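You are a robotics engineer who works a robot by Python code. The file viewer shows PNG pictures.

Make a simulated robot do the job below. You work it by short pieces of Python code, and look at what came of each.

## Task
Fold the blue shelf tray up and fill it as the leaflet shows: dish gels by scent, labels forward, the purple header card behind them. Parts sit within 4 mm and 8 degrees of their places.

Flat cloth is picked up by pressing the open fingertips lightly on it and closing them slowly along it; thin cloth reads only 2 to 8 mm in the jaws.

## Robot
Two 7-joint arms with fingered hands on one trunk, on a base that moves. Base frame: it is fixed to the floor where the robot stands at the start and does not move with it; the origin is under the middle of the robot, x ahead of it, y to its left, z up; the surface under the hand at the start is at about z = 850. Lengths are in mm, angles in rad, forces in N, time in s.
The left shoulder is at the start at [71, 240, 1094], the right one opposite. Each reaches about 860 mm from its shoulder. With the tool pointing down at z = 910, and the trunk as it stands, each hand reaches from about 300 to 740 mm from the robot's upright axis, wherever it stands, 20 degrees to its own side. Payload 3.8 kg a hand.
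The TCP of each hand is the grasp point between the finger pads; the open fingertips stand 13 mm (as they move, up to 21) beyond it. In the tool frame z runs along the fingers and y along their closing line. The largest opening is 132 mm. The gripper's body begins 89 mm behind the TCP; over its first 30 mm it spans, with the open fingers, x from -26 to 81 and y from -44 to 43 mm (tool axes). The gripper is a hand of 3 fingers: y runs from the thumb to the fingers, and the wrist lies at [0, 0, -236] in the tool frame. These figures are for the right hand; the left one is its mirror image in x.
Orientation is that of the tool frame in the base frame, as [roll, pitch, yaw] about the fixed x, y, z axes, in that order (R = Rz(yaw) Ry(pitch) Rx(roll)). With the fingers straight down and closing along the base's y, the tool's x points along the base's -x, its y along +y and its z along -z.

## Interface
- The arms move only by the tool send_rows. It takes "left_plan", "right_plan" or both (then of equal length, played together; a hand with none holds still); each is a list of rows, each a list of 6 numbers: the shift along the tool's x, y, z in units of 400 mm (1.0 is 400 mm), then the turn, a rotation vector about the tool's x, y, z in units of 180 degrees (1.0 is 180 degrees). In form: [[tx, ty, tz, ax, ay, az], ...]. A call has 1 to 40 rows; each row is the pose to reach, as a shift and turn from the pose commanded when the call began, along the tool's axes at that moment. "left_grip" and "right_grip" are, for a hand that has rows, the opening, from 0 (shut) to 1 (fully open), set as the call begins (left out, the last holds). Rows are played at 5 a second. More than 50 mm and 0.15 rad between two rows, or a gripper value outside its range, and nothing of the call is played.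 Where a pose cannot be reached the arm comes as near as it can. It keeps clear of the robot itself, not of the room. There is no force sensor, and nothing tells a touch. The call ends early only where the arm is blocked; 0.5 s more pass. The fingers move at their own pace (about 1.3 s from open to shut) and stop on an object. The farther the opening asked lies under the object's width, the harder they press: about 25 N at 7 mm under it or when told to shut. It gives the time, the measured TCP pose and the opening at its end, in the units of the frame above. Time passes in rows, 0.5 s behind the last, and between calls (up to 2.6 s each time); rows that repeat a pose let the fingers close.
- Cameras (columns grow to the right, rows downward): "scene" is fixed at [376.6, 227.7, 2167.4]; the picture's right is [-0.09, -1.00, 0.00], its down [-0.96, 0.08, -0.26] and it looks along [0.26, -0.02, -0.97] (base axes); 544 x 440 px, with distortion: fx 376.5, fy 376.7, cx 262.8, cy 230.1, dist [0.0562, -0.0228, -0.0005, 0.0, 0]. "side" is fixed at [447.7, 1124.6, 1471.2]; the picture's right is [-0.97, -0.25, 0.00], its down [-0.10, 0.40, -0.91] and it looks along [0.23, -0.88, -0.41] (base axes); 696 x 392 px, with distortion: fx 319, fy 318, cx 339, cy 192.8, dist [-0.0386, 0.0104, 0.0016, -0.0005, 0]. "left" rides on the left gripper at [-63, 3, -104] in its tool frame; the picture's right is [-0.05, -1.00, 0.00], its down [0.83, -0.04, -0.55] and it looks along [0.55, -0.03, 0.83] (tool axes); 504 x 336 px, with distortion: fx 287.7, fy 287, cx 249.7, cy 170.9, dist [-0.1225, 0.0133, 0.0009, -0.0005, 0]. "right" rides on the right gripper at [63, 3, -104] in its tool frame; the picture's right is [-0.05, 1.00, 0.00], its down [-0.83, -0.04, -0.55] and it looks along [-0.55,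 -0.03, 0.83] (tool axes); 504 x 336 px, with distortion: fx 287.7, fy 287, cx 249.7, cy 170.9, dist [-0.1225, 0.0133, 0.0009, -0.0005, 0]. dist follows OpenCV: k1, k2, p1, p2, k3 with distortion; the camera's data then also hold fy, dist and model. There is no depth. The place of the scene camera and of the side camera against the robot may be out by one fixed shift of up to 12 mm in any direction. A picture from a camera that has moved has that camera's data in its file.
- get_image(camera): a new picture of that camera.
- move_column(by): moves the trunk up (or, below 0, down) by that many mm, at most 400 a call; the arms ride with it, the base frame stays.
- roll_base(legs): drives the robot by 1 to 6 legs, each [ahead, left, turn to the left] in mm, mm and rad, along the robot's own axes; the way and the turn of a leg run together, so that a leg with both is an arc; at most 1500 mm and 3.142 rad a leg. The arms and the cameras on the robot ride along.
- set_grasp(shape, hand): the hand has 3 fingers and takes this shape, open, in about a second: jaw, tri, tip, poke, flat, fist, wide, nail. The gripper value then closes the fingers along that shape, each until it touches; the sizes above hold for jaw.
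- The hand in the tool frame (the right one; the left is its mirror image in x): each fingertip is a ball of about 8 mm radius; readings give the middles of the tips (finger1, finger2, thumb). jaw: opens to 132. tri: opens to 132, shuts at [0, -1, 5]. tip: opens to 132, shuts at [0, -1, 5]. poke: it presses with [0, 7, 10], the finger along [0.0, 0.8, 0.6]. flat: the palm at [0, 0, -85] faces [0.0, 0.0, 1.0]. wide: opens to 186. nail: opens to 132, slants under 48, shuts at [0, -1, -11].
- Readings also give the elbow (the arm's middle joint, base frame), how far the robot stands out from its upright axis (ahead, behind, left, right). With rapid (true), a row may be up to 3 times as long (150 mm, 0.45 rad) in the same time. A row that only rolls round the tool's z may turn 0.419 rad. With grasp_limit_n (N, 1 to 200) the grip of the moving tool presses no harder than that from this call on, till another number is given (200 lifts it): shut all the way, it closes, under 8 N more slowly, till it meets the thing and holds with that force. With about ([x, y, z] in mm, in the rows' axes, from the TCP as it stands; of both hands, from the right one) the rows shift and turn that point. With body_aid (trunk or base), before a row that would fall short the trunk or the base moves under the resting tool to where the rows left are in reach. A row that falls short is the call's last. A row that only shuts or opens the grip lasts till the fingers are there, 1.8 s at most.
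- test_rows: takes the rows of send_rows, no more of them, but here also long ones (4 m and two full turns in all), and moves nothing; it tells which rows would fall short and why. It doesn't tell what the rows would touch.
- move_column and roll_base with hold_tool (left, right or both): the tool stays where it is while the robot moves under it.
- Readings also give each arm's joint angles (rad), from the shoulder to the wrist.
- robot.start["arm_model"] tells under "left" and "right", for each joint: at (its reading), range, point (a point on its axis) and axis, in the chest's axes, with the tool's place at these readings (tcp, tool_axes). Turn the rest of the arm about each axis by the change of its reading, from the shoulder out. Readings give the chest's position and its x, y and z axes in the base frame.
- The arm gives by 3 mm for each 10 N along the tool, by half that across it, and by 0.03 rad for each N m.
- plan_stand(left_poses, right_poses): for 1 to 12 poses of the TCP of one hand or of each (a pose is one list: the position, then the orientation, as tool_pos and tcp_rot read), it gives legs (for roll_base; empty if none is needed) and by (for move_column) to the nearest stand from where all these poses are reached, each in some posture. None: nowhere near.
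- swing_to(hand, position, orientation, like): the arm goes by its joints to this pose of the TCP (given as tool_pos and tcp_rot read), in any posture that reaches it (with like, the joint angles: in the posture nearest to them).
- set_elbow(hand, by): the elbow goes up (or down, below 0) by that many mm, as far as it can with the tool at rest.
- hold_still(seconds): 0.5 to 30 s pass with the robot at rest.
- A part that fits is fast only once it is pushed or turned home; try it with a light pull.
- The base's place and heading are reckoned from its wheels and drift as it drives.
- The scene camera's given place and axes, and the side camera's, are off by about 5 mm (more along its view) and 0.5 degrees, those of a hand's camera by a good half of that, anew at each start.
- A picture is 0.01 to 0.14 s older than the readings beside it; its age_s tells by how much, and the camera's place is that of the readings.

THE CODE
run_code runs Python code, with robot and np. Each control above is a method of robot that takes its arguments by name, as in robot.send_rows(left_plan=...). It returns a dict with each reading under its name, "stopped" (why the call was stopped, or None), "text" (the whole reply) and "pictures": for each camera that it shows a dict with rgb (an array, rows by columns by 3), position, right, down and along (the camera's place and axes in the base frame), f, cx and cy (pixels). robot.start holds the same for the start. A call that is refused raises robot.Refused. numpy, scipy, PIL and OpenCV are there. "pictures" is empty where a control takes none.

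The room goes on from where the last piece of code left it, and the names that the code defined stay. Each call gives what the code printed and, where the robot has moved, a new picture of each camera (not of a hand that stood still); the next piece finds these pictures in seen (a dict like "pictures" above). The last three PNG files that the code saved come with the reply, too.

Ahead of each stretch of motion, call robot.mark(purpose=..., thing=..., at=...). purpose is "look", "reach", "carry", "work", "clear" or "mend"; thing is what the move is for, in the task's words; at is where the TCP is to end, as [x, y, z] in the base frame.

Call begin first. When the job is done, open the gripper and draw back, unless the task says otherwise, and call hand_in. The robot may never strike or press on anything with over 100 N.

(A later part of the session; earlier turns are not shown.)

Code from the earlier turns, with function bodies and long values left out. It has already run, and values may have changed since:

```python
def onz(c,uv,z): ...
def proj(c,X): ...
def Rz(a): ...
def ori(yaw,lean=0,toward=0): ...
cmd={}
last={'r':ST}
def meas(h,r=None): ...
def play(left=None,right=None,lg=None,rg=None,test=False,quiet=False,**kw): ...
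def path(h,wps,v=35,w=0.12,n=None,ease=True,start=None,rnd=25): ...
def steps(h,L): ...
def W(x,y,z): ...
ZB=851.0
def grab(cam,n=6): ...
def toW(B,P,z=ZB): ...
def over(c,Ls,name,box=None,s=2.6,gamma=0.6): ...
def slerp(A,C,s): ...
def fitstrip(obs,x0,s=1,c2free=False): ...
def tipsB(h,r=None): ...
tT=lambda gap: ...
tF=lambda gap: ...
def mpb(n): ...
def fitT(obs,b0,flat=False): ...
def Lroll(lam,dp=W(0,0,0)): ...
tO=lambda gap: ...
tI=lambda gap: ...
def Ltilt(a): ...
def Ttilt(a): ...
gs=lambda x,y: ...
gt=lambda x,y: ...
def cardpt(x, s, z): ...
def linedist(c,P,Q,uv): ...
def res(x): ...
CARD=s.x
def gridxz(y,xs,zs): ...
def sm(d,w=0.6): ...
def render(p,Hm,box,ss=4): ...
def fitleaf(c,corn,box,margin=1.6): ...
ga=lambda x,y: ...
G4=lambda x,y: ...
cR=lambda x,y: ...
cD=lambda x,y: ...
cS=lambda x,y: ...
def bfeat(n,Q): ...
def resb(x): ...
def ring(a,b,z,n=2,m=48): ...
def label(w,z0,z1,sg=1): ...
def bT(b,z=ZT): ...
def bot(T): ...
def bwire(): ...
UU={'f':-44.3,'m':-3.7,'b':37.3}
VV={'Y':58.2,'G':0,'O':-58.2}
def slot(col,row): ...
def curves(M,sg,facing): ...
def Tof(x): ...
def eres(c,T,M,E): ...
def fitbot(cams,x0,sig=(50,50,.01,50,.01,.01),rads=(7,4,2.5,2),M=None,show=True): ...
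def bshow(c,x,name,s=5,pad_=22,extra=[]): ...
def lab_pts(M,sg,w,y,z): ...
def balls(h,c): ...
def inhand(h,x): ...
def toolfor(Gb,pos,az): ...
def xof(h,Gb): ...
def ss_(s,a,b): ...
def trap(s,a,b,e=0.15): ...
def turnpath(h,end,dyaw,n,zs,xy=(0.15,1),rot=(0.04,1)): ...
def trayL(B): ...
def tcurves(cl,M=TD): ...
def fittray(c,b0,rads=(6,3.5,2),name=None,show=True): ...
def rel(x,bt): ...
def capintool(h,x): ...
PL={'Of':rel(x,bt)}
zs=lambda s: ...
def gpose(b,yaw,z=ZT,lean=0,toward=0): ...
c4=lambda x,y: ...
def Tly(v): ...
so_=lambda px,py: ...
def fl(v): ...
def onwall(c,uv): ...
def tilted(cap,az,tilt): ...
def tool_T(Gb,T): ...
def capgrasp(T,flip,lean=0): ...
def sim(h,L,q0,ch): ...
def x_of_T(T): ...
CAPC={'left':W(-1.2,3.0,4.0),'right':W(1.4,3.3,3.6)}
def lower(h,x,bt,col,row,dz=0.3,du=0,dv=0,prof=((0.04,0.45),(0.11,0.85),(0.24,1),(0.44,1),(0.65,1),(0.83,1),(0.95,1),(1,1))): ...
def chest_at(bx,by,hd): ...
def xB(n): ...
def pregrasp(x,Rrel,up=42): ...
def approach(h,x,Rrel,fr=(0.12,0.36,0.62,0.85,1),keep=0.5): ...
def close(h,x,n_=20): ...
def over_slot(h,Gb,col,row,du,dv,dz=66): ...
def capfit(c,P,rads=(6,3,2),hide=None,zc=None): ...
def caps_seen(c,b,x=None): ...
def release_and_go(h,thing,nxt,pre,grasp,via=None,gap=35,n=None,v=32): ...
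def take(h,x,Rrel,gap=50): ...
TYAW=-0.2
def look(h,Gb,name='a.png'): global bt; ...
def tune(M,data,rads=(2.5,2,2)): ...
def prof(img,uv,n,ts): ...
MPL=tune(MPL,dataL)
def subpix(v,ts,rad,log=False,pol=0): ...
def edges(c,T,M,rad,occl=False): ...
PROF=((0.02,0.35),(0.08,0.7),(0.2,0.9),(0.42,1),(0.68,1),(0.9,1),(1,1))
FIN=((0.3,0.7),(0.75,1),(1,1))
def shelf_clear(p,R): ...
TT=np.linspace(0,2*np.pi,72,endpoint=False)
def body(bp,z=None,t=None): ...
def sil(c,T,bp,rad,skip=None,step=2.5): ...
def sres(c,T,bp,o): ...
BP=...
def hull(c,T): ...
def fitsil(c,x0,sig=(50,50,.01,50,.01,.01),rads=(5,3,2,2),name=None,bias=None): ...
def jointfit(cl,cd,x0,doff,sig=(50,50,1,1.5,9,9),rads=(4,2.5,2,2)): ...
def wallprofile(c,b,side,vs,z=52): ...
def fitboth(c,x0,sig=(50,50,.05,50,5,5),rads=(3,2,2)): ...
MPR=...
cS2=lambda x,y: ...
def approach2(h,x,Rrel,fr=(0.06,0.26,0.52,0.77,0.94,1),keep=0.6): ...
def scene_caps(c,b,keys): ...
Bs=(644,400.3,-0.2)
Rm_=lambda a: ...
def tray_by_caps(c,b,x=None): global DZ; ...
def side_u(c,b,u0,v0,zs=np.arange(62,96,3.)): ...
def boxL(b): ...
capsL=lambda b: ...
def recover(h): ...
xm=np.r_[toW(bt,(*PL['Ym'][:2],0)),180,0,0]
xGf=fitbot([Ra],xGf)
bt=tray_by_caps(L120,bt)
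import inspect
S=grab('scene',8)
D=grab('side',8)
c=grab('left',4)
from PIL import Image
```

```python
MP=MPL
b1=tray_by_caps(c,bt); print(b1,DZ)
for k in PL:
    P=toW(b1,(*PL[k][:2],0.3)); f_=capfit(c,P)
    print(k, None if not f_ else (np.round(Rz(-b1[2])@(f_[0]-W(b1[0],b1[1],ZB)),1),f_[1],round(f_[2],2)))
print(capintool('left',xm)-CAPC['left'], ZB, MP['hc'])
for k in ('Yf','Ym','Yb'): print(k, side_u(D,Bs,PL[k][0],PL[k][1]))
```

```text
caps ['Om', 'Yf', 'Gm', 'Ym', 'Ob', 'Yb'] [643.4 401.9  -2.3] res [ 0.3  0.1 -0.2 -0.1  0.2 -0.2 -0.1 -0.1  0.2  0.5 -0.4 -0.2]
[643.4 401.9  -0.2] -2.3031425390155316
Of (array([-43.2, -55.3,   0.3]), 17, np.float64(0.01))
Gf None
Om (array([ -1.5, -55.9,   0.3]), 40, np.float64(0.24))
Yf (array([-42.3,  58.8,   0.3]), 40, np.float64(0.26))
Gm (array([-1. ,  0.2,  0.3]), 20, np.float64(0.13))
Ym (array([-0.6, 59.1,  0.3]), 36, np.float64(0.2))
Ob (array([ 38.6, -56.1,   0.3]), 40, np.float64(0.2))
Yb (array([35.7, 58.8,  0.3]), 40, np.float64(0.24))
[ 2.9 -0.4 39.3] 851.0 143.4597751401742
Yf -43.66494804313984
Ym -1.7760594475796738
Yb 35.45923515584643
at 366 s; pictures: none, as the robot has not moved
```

```python
robot.mark(purpose='mend',thing='middle yellow dish gel',at=[640.5,459,987])
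xm=np.r_[toW(bt,(-1.5,59.3,0))[:2],851,180,0,0]
Rrel=ori(180)
L=approach('left',xm,Rrel,fr=(0.08,0.28,0.55,0.8,0.95,1))
print(L[-1][0])
r=play(left=L,quiet=True)
c=grab('left',4); print(meas('left')[0]); 
b1=tray_by_caps(c,bt); 
x1=np.r_[toW(b1,(-1.5,59.1,0))[:2],851+DZ,180,0,0]; print(capintool('left',x1)-CAPC['left'])
Image.fromarray(np.clip(c['rgb'],0,255).astype('u1')).resize((1008,672),Image.LANCZOS).save('a.png')
```

```text
sideways [-2.3 -1.   0. ] along 39.9 turn [ 0.1  0.1 -0. ]
[639.6 458.  988.6]
[639.8 456.8 988. ]
  caps ['Gf', 'Om', 'Yf', 'Ym', 'Yb'] [642.4 401.   -1.5] res [-0.1  0.1  0.6  0.2 -0.2  0.  -0.  -0.1 -0.3 -0.2]
[0.7 0.4 1.5]
at 368 s; pictures: scene, left, side, a.png
```

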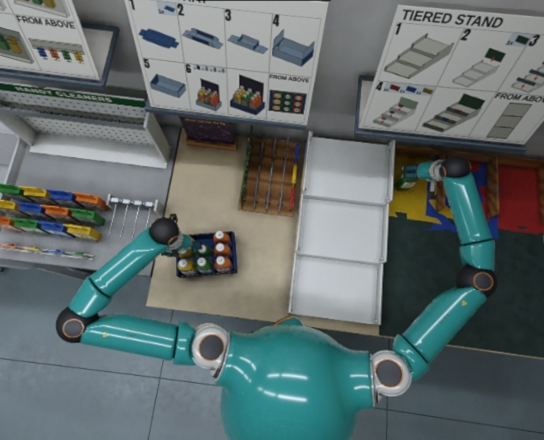

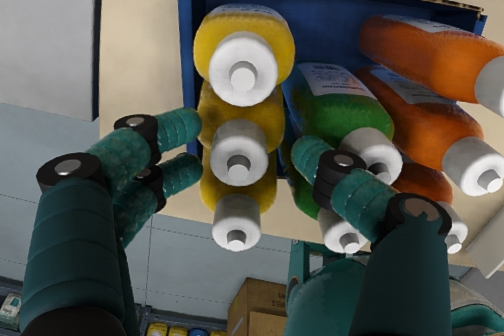

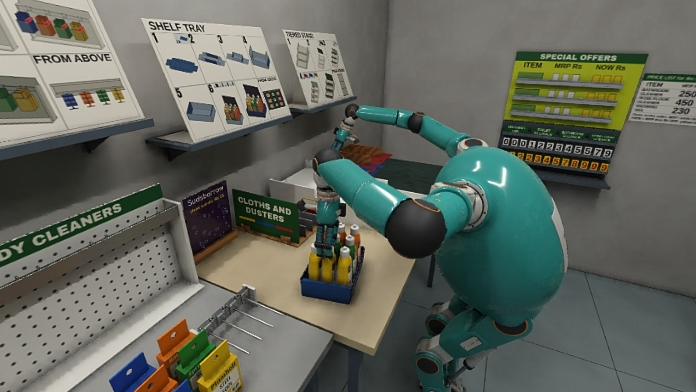

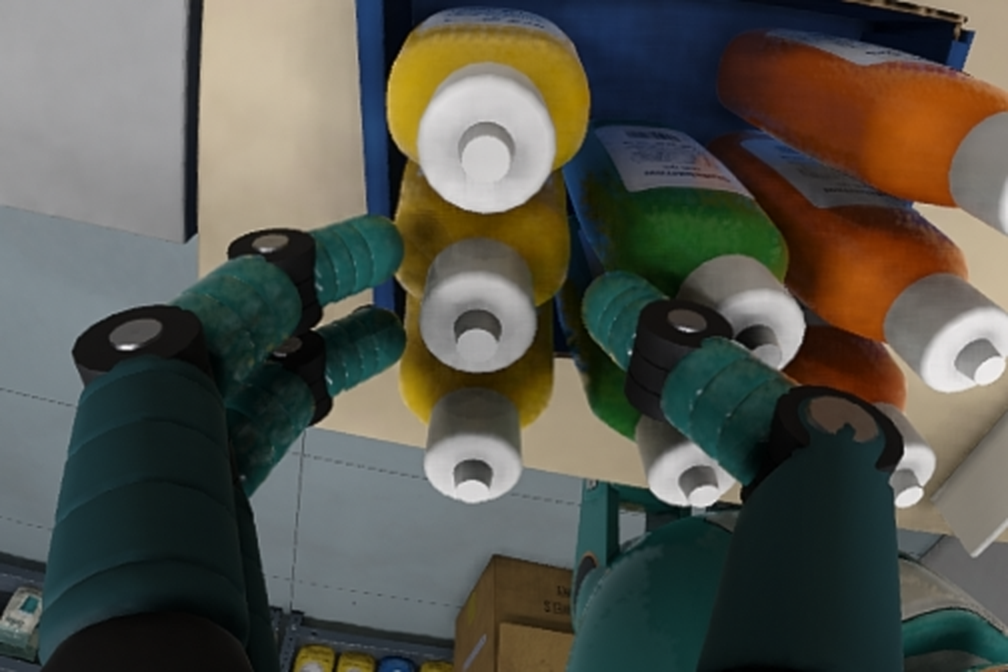

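```python
r=play(left=[cmd['left']]*2,lg=0,grasp_limit_n=20,quiet=True)
c=grab('left',4); print(meas('left')[0], r['left_finger_gap'])
PLm=PL.pop('Ym')
b1=tray_by_caps(c,b1)
def capuv(c,b,u,v,dz):
    f_=capfit(c,toW(b,(u,v,0.3+dz)))
    if not f_: return None
    uv=proj(c,f_[0]+W(0,0,MP['hc'])); P=onz(c,uv,ZB+0.3+MP['hc']+dz); return np.round((Rz(-b[2])@(P-W(b[0],b[1],0)))[:2],1),f_[1],round(f_[2],2)
print(capuv(c,b1,-1.5,59,DZ))
D=grab('side',8)
for k,q in (('Yf',PL['Yf']),('Ym',PLm),('Yb',PL['Yb'])): print(k, side_u(D,Bs,q[0],q[1]))
Image.fromarray(np.clip(c['rgb'],0,255).astype('u1')).resize((1008,672),Image.LANCZOS).save('a.png')
```

```text
[640.2 456.9 987.7] 15.5
  caps ['Of', 'Om', 'Yf', 'Yb'] [642.2 401.   -1.8] res [ 0.2  0.4  0.5 -0.1 -0.4 -0.  -0.3 -0.2]
(array([-2. , 57.5]), 21, np.float64(0.24))
Yf -43.52989608627968
Ym -1.7760594475796738
Yb 35.599999999999994
at 370 s; pictures: scene, left, side, a.png
```

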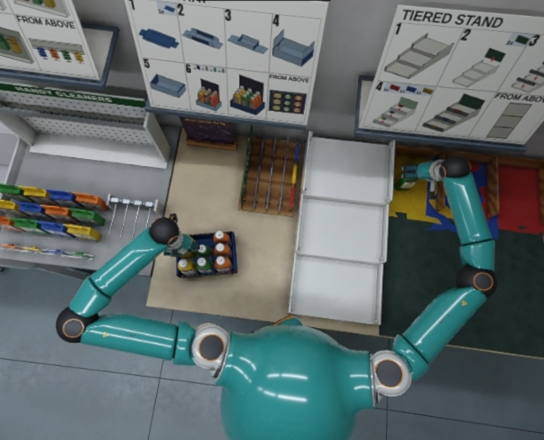

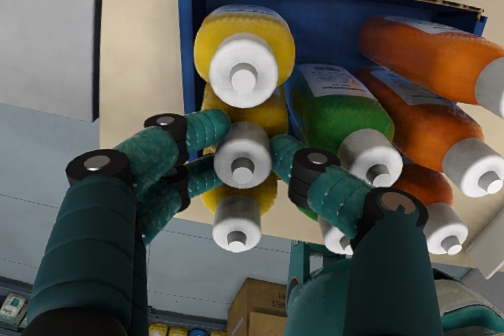

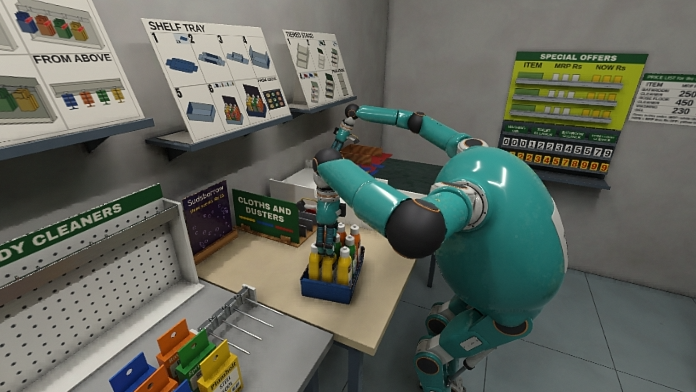

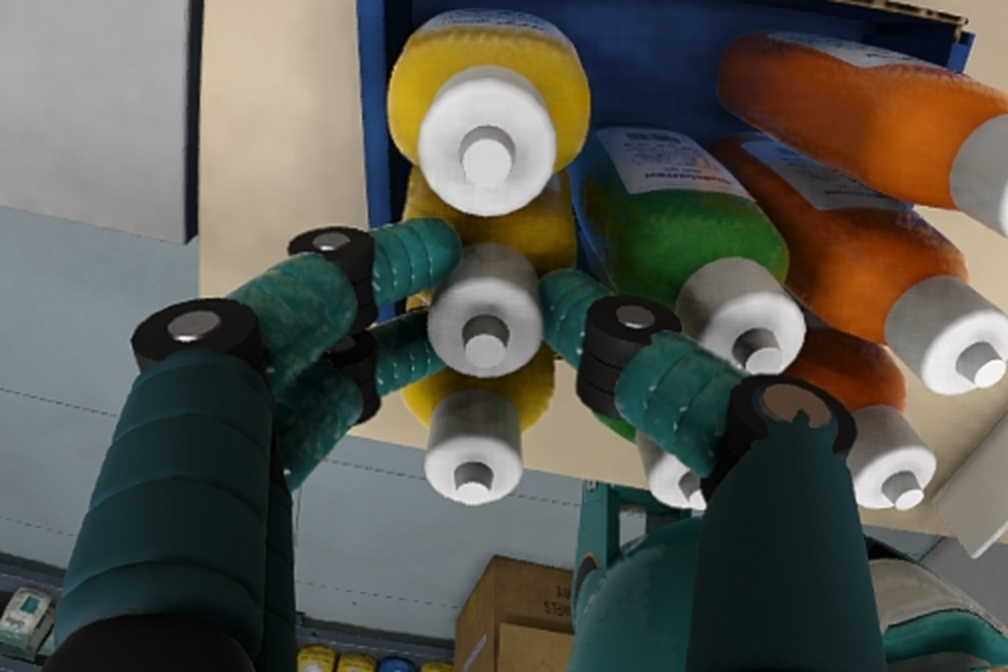

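```python
p,R=cmd['left']; p0=p.copy()
robot.mark(purpose='mend',thing='middle yellow dish gel',at=(p+W(-2,0.8,0)).tolist())
r=play(left=[(p+W(0,0.3,2.5),R),(p+W(-1,0.8,4.5),R),(p+W(-2.0,1.0,4.5),R)],quiet=True)
c=grab('left',4); print(meas('left')[0], r['left_finger_gap'])
b1=tray_by_caps(c,b1); dzl=meas('left')[0][2]-987.7
print(capuv(c,b1,-3.8,58.4,DZ+dzl))
D=grab('side',8)
for k,q in (('Yf',PL['Yf']),('Ym',(-3.7,58.4)),('Yb',PL['Yb'])): print(k, side_u(D,Bs,q[0],q[1]))
```

```text
[637.3 458.6 992.6] 15.5
  caps ['Of', 'Om', 'Yf', 'Gm', 'Yb'] [642.7 401.9  -0.8] res [ 0.1  0.2  0.3 -0.1 -0.5 -0.   0.4  0.1 -0.3 -0.2]
(array([-4.6, 59.2]), 21, np.float64(0.34))
Yf -43.52989608627968
Ym -4.3898232150892795
Yb 35.599999999999994
at 371 s; pictures: scene, left, side
```

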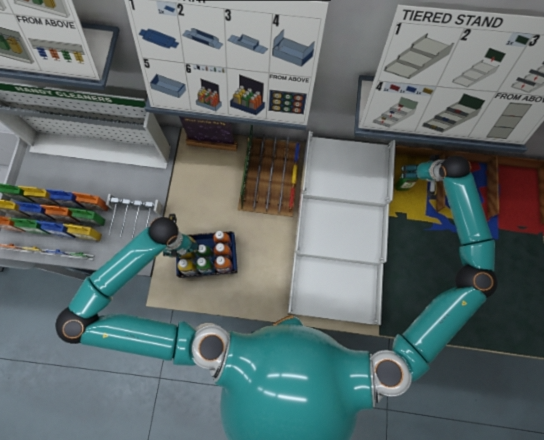

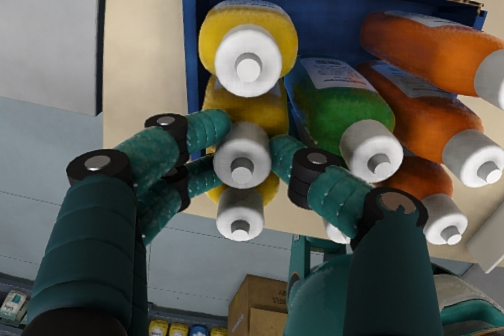

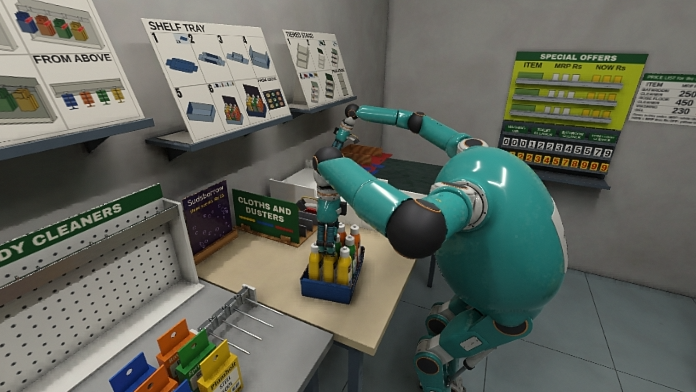

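```python
p,R=cmd['left']
r=play(left=[(p+W(0.2,-0.2,-2),R),(p+W(0.4,-0.3,-4),R),(p+W(0.4,-0.3,-4.8),R)],quiet=True)
c=grab('left',4); print(meas('left')[0], r['left_finger_gap'])
b1=tray_by_caps(c,b1); dzl=max(0,meas('left')[0][2]-987.7)
print(capuv(c,b1,-3.8,58.4,DZ+dzl))
D=grab('side',8)
for k,q in (('Yf',PL['Yf']),('Ym',(-3.7,58.4)),('Yb',PL['Yb'])): print(k, side_u(D,Bs,q[0],q[1]))
```

```text
[638.2 459.3 988.7] 15.6
  caps ['Of', 'Om', 'Yf', 'Gm', 'Yb'] [642.3 402.2  -1.8] res [ 0.2  0.3  0.4 -0.  -0.5 -0.   0.3 -0.  -0.3 -0.2]
(array([-4. , 58.8]), 20, np.float64(0.37))
Yf -43.66494804313984
Ym -4.803717144142843
Yb 35.599999999999994
at 371 s; pictures: scene, left, side
```

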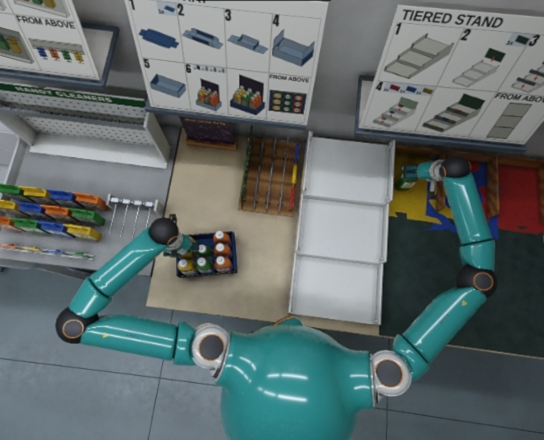

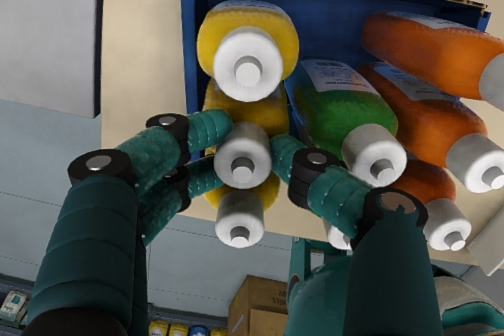

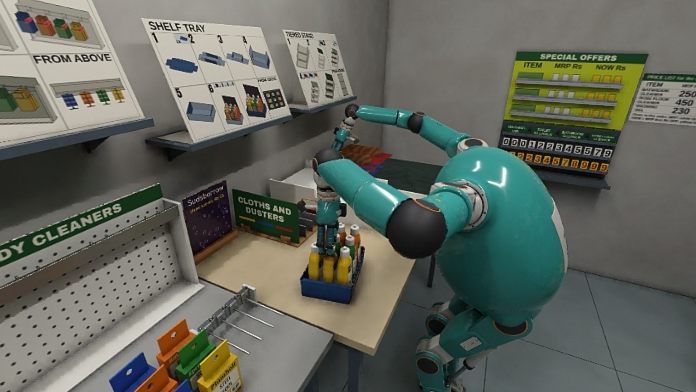

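```python
p,R=cmd['left']
park=(W(470,680,1075),ori(15))
up=[(p+W(0,0,z_),R) for z_ in (5,16,33)]
L=up+path('left',[(p+W(0,0,70),R),(p+W(-40,70,90),ori(4)),park],start=up[-1],v=38,w=0.125,rnd=22)
print(len(L),steps('left',L))
t=play(left=L,test=True); print(t if isinstance(t,str) or t is None else t['text'][:600])
```

```text
14 (np.float64(35.068751556176515), 0.03395831510855346)
left hand would fall short: row 11, 12, 13, 14 (row 11: joint 2, 6 at its end (1 is at the shoulder); short by 17.0 mm and 0.017 rad; another posture of the arm reaches the last pose; with body_aid the robot looks for a place from which the rows are in reach)
left fingertips at the last pose, as now bent (base frame): [[478.0, 697.0, 1069.0], [455.0, 692.0, 1070.0], [475.0, 664.0, 1071.0]]
left hand would fall short: row 11, 12, 13, 14 (row 11: joint 2, 6 at its end (1 is at the shoulder); short by 17.0 mm and 0.017 rad; another posture of the arm reaches the last pose; with body_aid the robot looks for a place from which the rows are in reach)
left fingertips at the last pose, as now bent (base frame): [[478.0, 697.0, 1069.0], [455.0, 692.0, 1070.0], [475.0, 664.0, 1071.0]]
at 371 s; pictures: scene, side
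```

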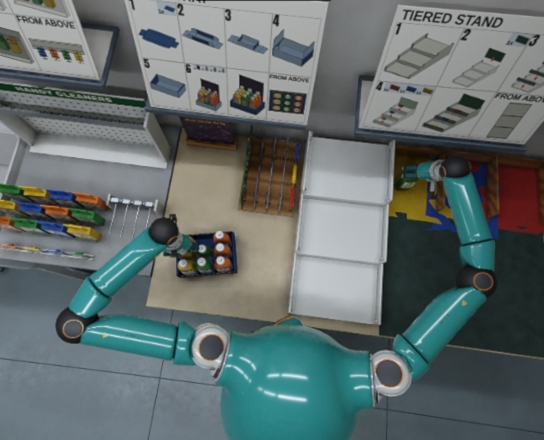

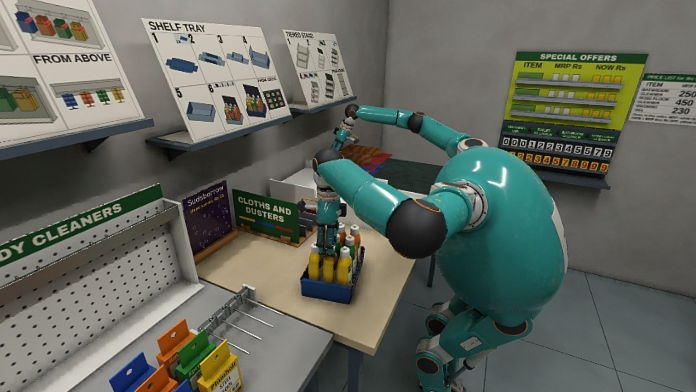

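```python
for park in [(W(560,640,1060),ori(15)),(W(540,650,1050),ori(15,10,225)),(W(520,660,1040),ori(15,15,235))]:
    L=up+path('left',[(p+W(0,0,66),R),(p+W(-25,70,80),slerp(R,park[1],.35)),park],start=up[-1],v=38,w=0.125,rnd=22)
    print(len(L),steps('left',L)); t=play(left=L,test=True)
print(last['r']['left_joints'] if 'left_joints' in last['r'] else list(last['r'].keys()))
```

```text
12 (np.float64(32.78887679049309), 0.045243864530649984)
every row is in reach
left fingertips at the last pose, as now bent (base frame): [[568.0, 657.0, 1054.0], [545.0, 652.0, 1055.0], [565.0, 624.0, 1056.0]]
12 (np.float64(35.5111418211691), 0.051578014099420984)
left hand would fall short: row 11, 12 (row 11: joint 2, 6 at its end (1 is at the shoulder); short by 11.0 mm and 0.017 rad; another posture of the arm reaches the last pose; with body_aid the robot looks for a place from which the rows are in reach)
left fingertips at the last pose, as now bent (base frame): [[549.0, 667.0, 1047.0], [525.0, 662.0, 1045.0], [545.0, 634.0, 1045.0]]
13 (np.float64(33.62702239235917), 0.05646900766490881)
left hand would fall short: row 11, 12, 13 (row 11: joint 2, 6 at its end (1 is at the shoulder); short by 17.0 mm and 0.017 rad; another posture of the arm reaches the last pose; with body_aid the robot looks for a place from which the rows are in reach)
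left fingertips at the last pose, as now bent (base frame): [[529.0, 677.0, 1039.0], [505.0, 673.0, 1035.0], [525.0, 645.0, 1033.0]]
['stopped', 'text', 'time_s', 'left_tool_pos', 'left_tcp_rot', 'left_finger_gap', 'left_shape', 'left_fingertips', 'left_joint angles', 'left_elbow', 'right_tool_pos', 'right_tcp_rot', 'right_finger_gap', 'right_shape', 'right_fingertips', 'right_joint angles', 'right_elbow', "left joints allow a turn about the tool's z of", 'trunk travel left (down, up)', 'robot x, y, heading', 'stands out', 'chest position', 'chest axes', 'pictures']
at 371 s; pictures: scene, side
```

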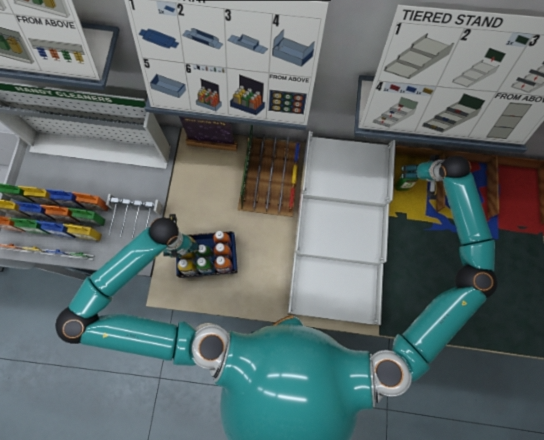

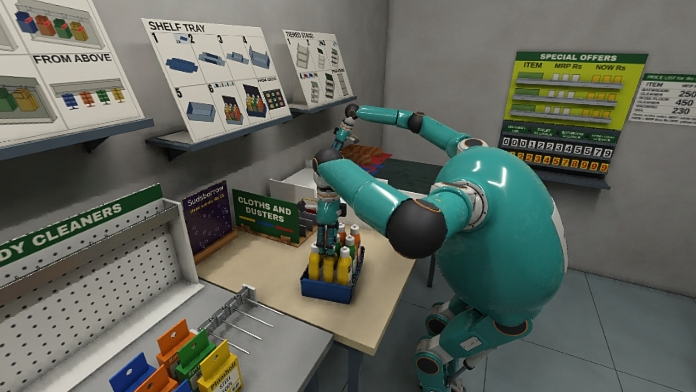

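```python
park=(W(562,638,1060),ori(15))
L=up+path('left',[(p+W(0,0,66),R),(p+W(-25,70,80),slerp(R,park[1],.35)),park],start=up[-1],v=38,w=0.125,rnd=22)
robot.mark(purpose='clear',thing='middle yellow dish gel',at=park[0].tolist())
play(left=[(p,R)],lg=35/132,quiet=True)
r=play(left=L)
PL['Ym']=np.array([-4.3,58.9,0.9,0.2])
S=grab('scene',8); D=grab('side',8)
o=scene_caps(S,Bs,list(PL)); print({k:np.round(v,1).tolist() for k,v in o.items()})
MP=MPR; c=grab('right',4); x1=fitbot([c],xGf); print(capintool('right',x1)-CAPC['right'])
bshow(c,x1,'a.png') if 0 else None
Image.fromarray(np.clip(c['rgb'],0,255).astype('u1')).resize((1008,672),Image.LANCZOS).save('a.png')
```

```text
t 375.3 stopped None
  left [ 561.7  638.2 1059.2] err [-0.3  0.2 -0.8] rot [-0.4 -0.2  0. ] gap 34.5 q [2.02, 2.51, -1.29, 2.0, -1.16, 1.88, -1.07] elb [280.5, 680.4, 1192.3]
{'Of': [-43.7, -55.6], 'Gf': [-42.8, 3.2], 'Om': [-1.7, -56.4], 'Yf': [-42.8, 60.6], 'Gm': [-1.2, 1.0], 'Ob': [38.6, -57.0], 'Yb': [36.2, 60.3], 'Ym': [-6.2, 60.4]}
bottle [843.4, -317.5, 848.4, 176.9, -0.0, -0.0] n 96 mad 0.31
[-0.8  1.3  0.3]
at 375 s; pictures: scene, left, side, a.png
```

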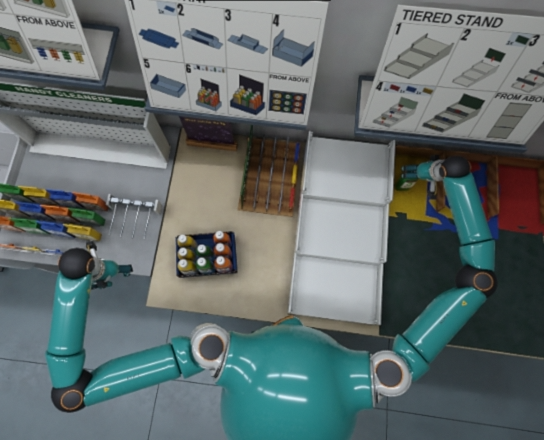

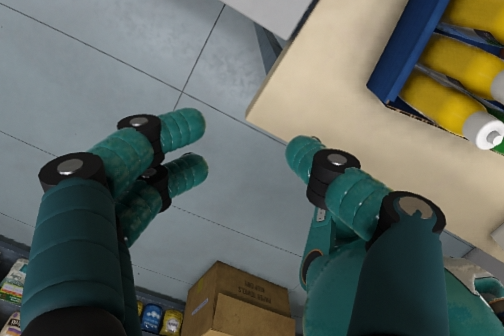

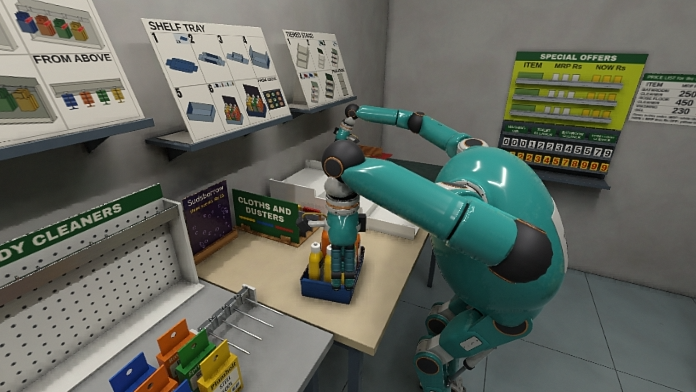

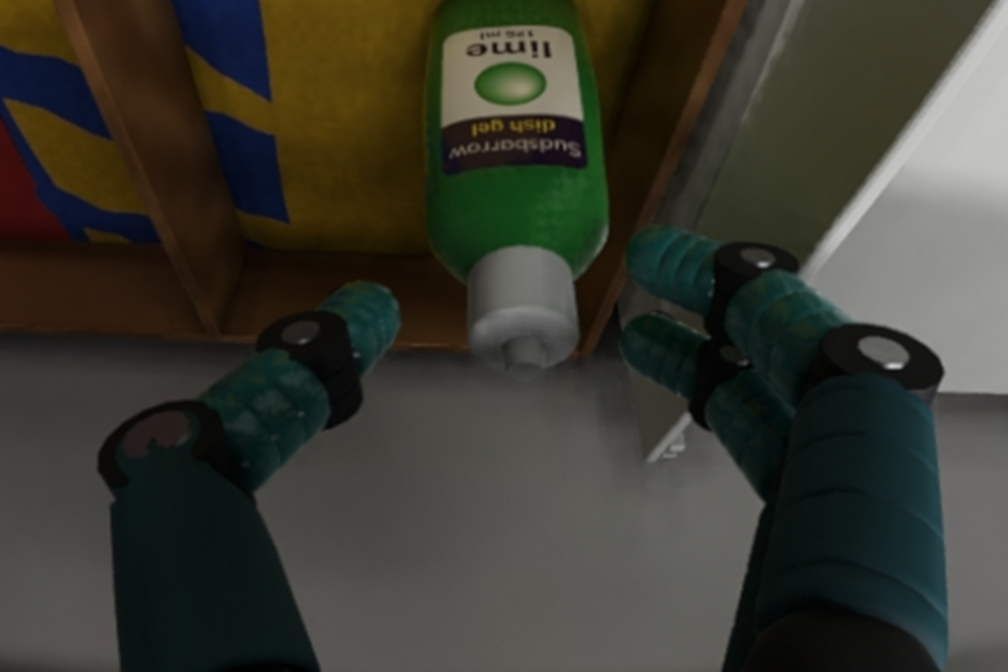

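```python
S=grab('scene',16); cl=grab('left',8); D=grab('side',8)
o=scene_caps(S,Bs,list(PL)); print({k:np.round(v,1).tolist() for k,v in o.items()})
def zoom(c,box,s,name):
    im=np.clip(c['rgb'],0,255).astype('u1')[box[1]:box[3],box[0]:box[2]]
    Image.fromarray(im).resize((im.shape[1]*s,im.shape[0]*s),Image.BICUBIC).save(name)
zoom(S,(170,222,245,285),13,'a.png'); zoom(cl,(350,0,504,170),6,'b.png'); zoom(D,(290,220,375,310),10,'c.png')
```

```text
{'Of': [-43.7, -55.6], 'Gf': [-42.9, 3.2], 'Om': [-1.7, -56.5], 'Yf': [-42.8, 60.7], 'Gm': [-1.2, 1.0], 'Ob': [38.6, -57.0], 'Yb': [36.2, 60.3], 'Ym': [-6.2, 60.3]}
at 375 s; pictures: a.png, b.png, c.png
```

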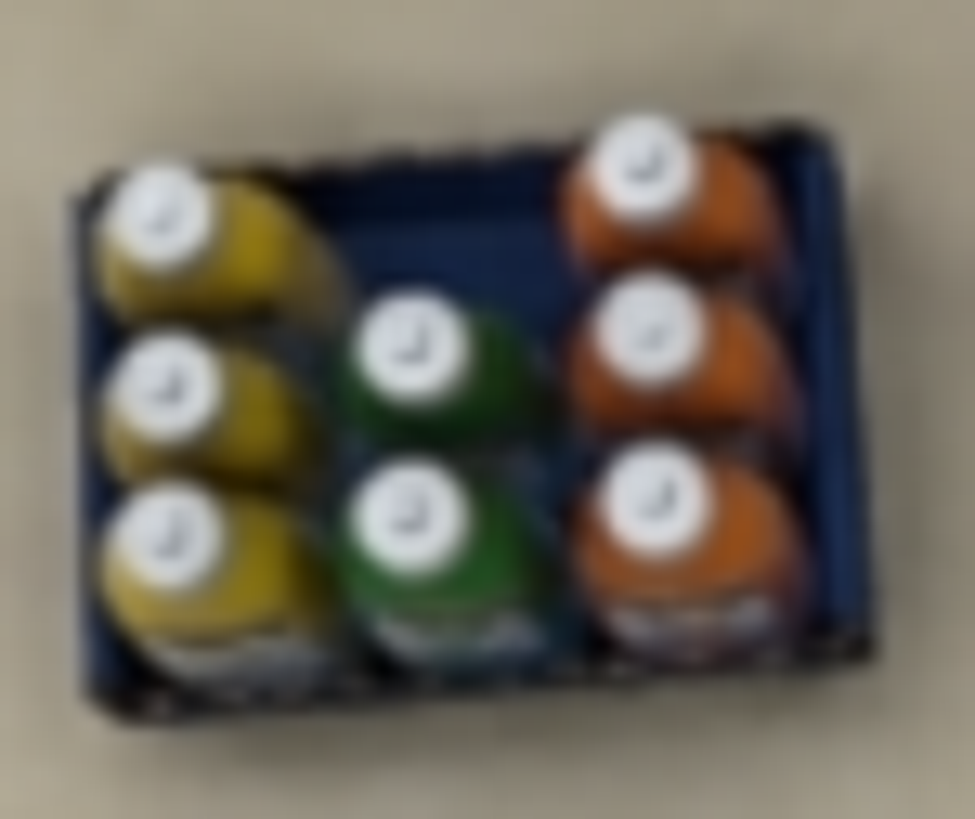

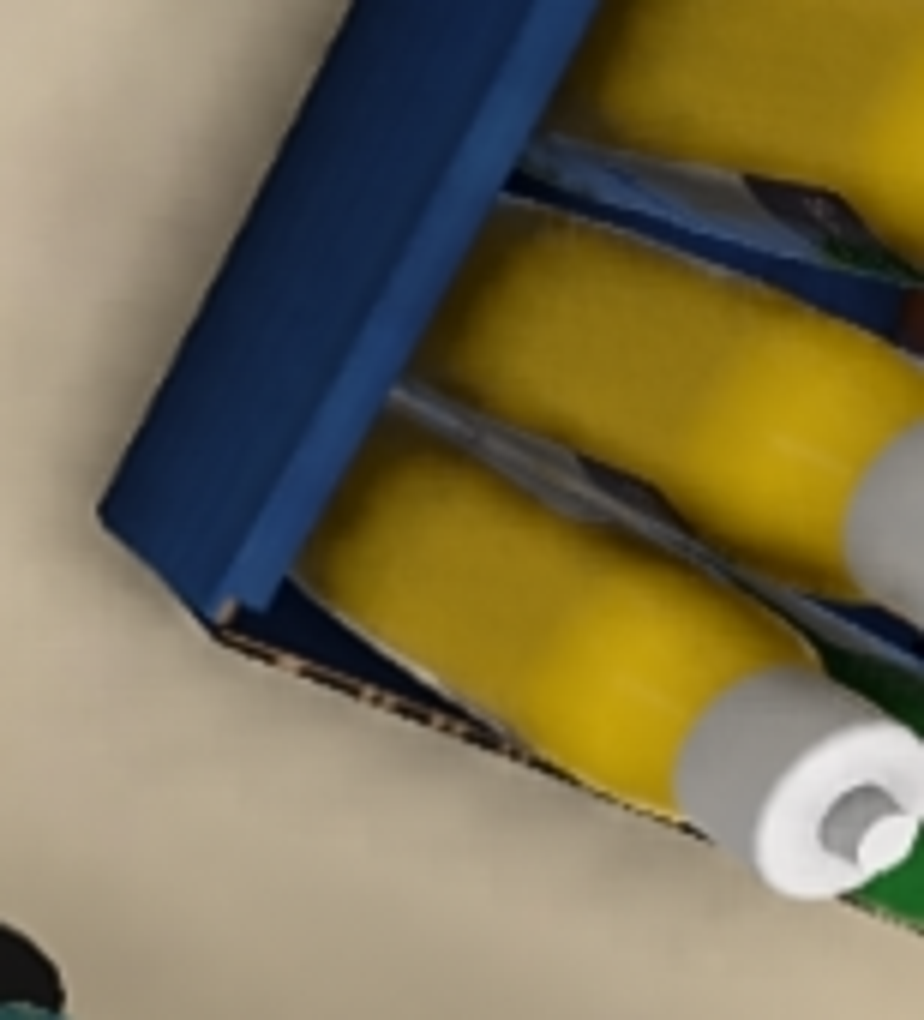

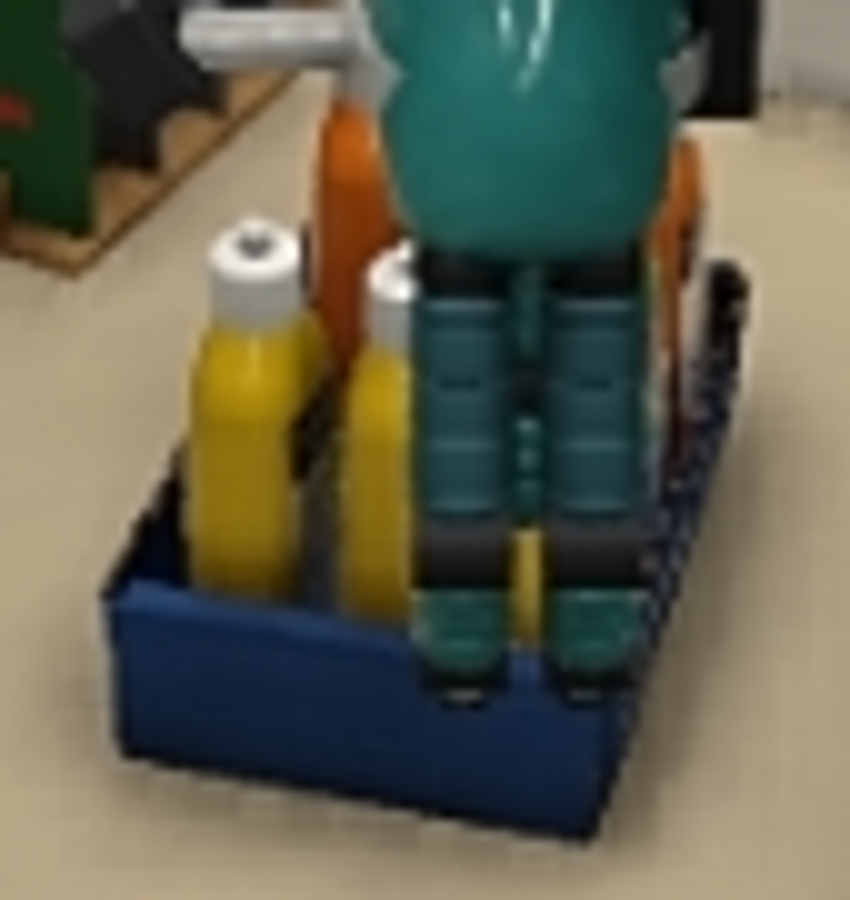

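```python
for u0 in (-4.3,-6,-7.5): print(u0, side_u(D,Bs,u0,58.9), side_u(D,Bs,u0,58.9,zs=np.arange(58,76,2.)), side_u(D,Bs,u0,58.9,zs=np.arange(80,100,2.)))
print(side_u(D,Bs,35.6,59))
Ls=[]
for k,(u,v) in {'Yf':PL['Yf'][:2],'Ym':(-4.3,58.9),'Yb':PL['Yb'][:2]}.items():
    T=(toW(bt,(u,v,0.3)),Rz(180+bt[2]))
    for z in (60,80,100):
        P_=body(BP,np.full(72,z),TT)[0]; Ls.append(T[0]+P_@T[1].T)
    Ls.append(T[0]+ring(12.1,12.1,141.7)); Ls.append(T[0]+ring(12.1,12.1,124))
Ls+=boxL(bt)
over(cl,Ls,'a.png',(350,0,504,170),6)
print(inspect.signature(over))
```

```text
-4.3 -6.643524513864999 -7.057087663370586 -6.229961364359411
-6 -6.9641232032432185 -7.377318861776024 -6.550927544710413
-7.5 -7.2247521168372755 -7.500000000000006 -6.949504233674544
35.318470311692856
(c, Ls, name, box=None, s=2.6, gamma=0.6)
at 375 s; pictures: a.png
```

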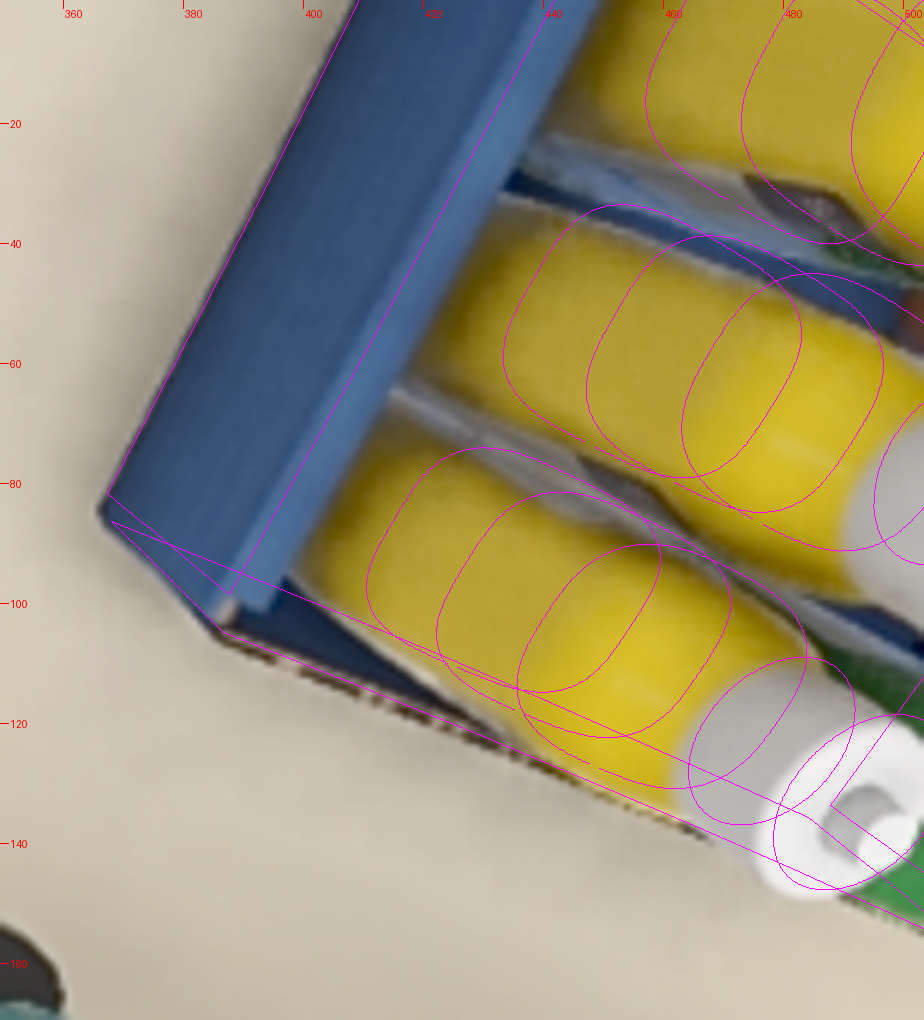

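```python
PL['Ym']=np.array([-7.1,58.9,0.9,0.2])
robot.mark(purpose='reach',thing='last green dish gel',at=np.round(cmd['right'][0],1).tolist())
MP=MPR
x2,c2=close('right',x1)
print(meas('right'), last['r']['right_joint angles'])
T=Tof(x2); sg,fa,_=edges(c2,T,MP,2); over(c2,[T[0]+C@T[1].T for C in curves(MP,sg,fa)],'a.png')
```

```text
bottle [844.2, -318.6, 847.6, 176.0, -0.2, -0.5] n 96 mad 0.42
gap 17.7 cap [1.  3.9 4.3]
(array([ 842.2, -322. ,  985.4]), array([[-0.9,  0. ,  0.4],
       [ 0. ,  1. , -0. ],
       [-0.4,  0. , -0.9]])) [1.958, 1.169, -1.34, 1.068, 1.656, -1.29, -1.395]
at 377 s; pictures: scene, right, side, a.png
```

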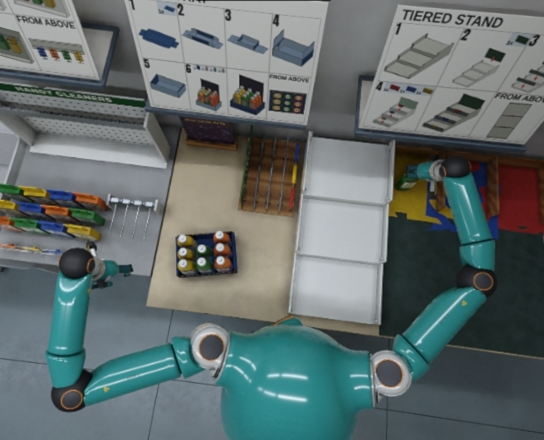

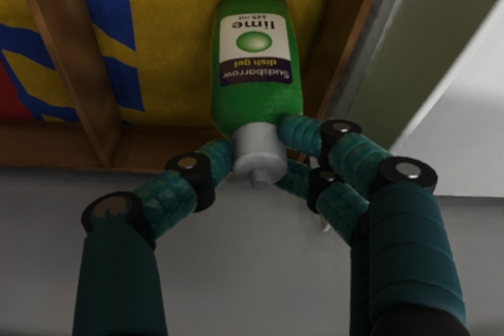

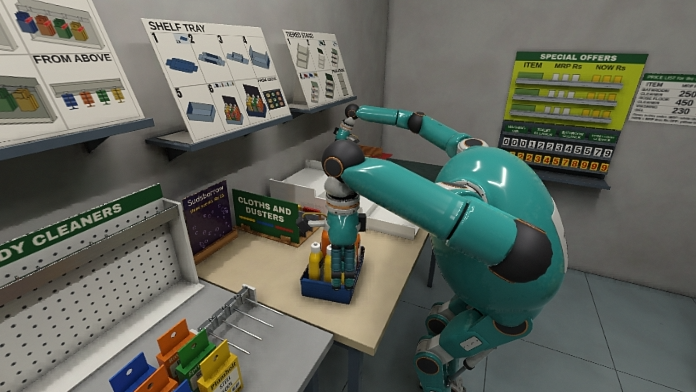

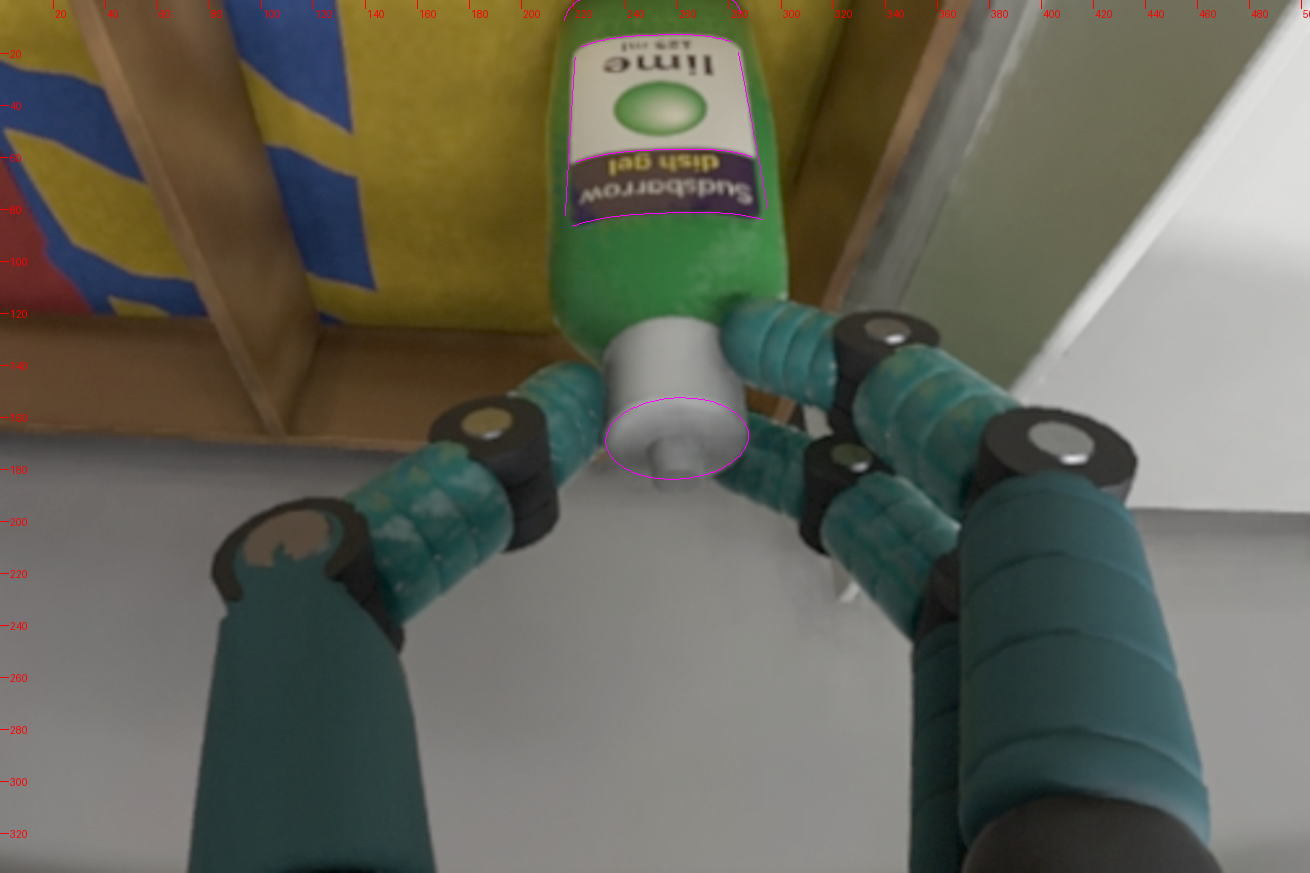

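```python
Gb=inhand('right',x2)
def tb(pos,az=180): return toolfor(Gb,pos,az)
p,R=cmd['right']; off=cmd['right'][0]-meas('right')[0]; print(off)
wps=[tb((836,-320,884),176.5),tb((765,-318,925),177),tb((700,-300,985),178),tb((690,-180,992),179),tb((695,60,992)),tb((715,170,975)),tb((728,280,925)),tb((728,401,917))]
first=[(p+W(0,0,4),R),(p+W(-1,0,14),R)]
L=first+path('right',wps,start=first[-1],v=38,w=0.1,rnd=22)
print(len(L),steps('right',L))
print([round(float(np.min(shelf_clear(a,b))),0) for a,b in L[:14]])
t=play(right=L,test=True)
print(last['r']['chest position'],last['r']['trunk travel left (down, up)'])
```

```text
[1.2 0.5 0.2]
28 (np.float64(38.20584711525252), 0.007289467031598317)
[28.0, 25.0, 25.0, 35.0, 56.0, 70.0, 91.0, 114.0, 127.0, 138.0, 148.0, 156.0, 163.0, 170.0]
right hand would fall short: row 27, 28 (row 27: joint 2 at its end (1 is at the shoulder); short by 7.0 mm and 0.0 rad; no clear posture reaches the last pose from here; it does with the base 71.0 mm ahead and 71.0 to the left; it does with the tool turned by [0.175, -0.175, 0.07] rad about the base axes; with body_aid the robot looks for a place from which the rows are in reach)
right fingertips at the last pose, as now bent (base frame): [[718.0, 415.0, 1046.0], [740.0, 411.0, 1055.0], [729.0, 380.0, 1051.0]]
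[253.8, 155.1, 1101.9] [-401.0, 81.0]
at 377 s; pictures: scene, side
```

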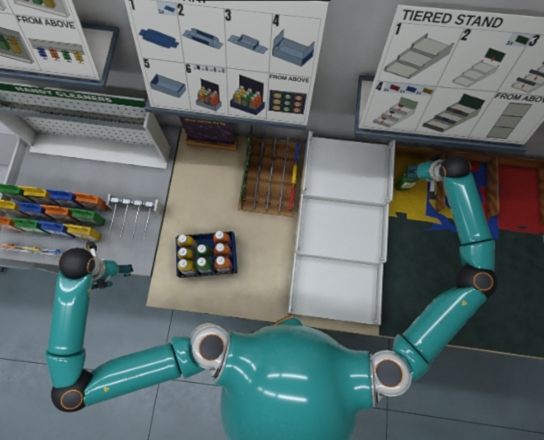

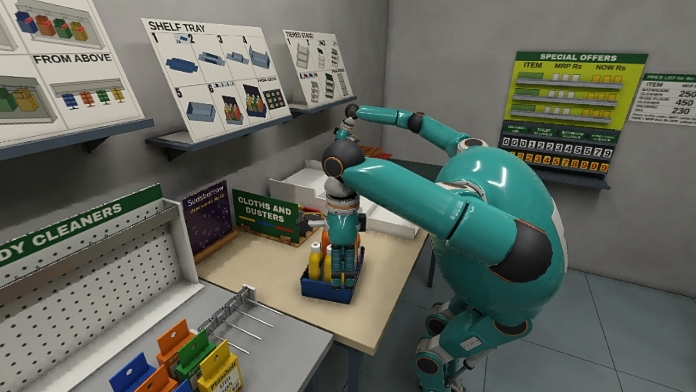

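```python
print(CARD)
for nm,fn in (('L115','a.png'),('La','b.png'),('L111','c.png')):
    c_=globals()[nm]; print(nm,np.round(c_['position']),np.round(c_['along'],2))
    Ls=[np.array([cardpt(CARD,s,z) for s,z in ((-87,0),(87,0),(87,223),(-87,223),(-87,0))])]
    over(c_,Ls,fn)
```

```text
[1074.1  362.6  -12.   172.2  223.3   -2.2   28.2]
L115 [ 888.  424. 1086.] [ 0.5 -0.7 -0.6]
La [ 902.  399. 1061.] [ 0.5 -0.7 -0.6]
L111 [ 997.  411. 1145.] [-0.2  0.1 -1. ]
at 377 s; pictures: a.png, b.png, c.png
```

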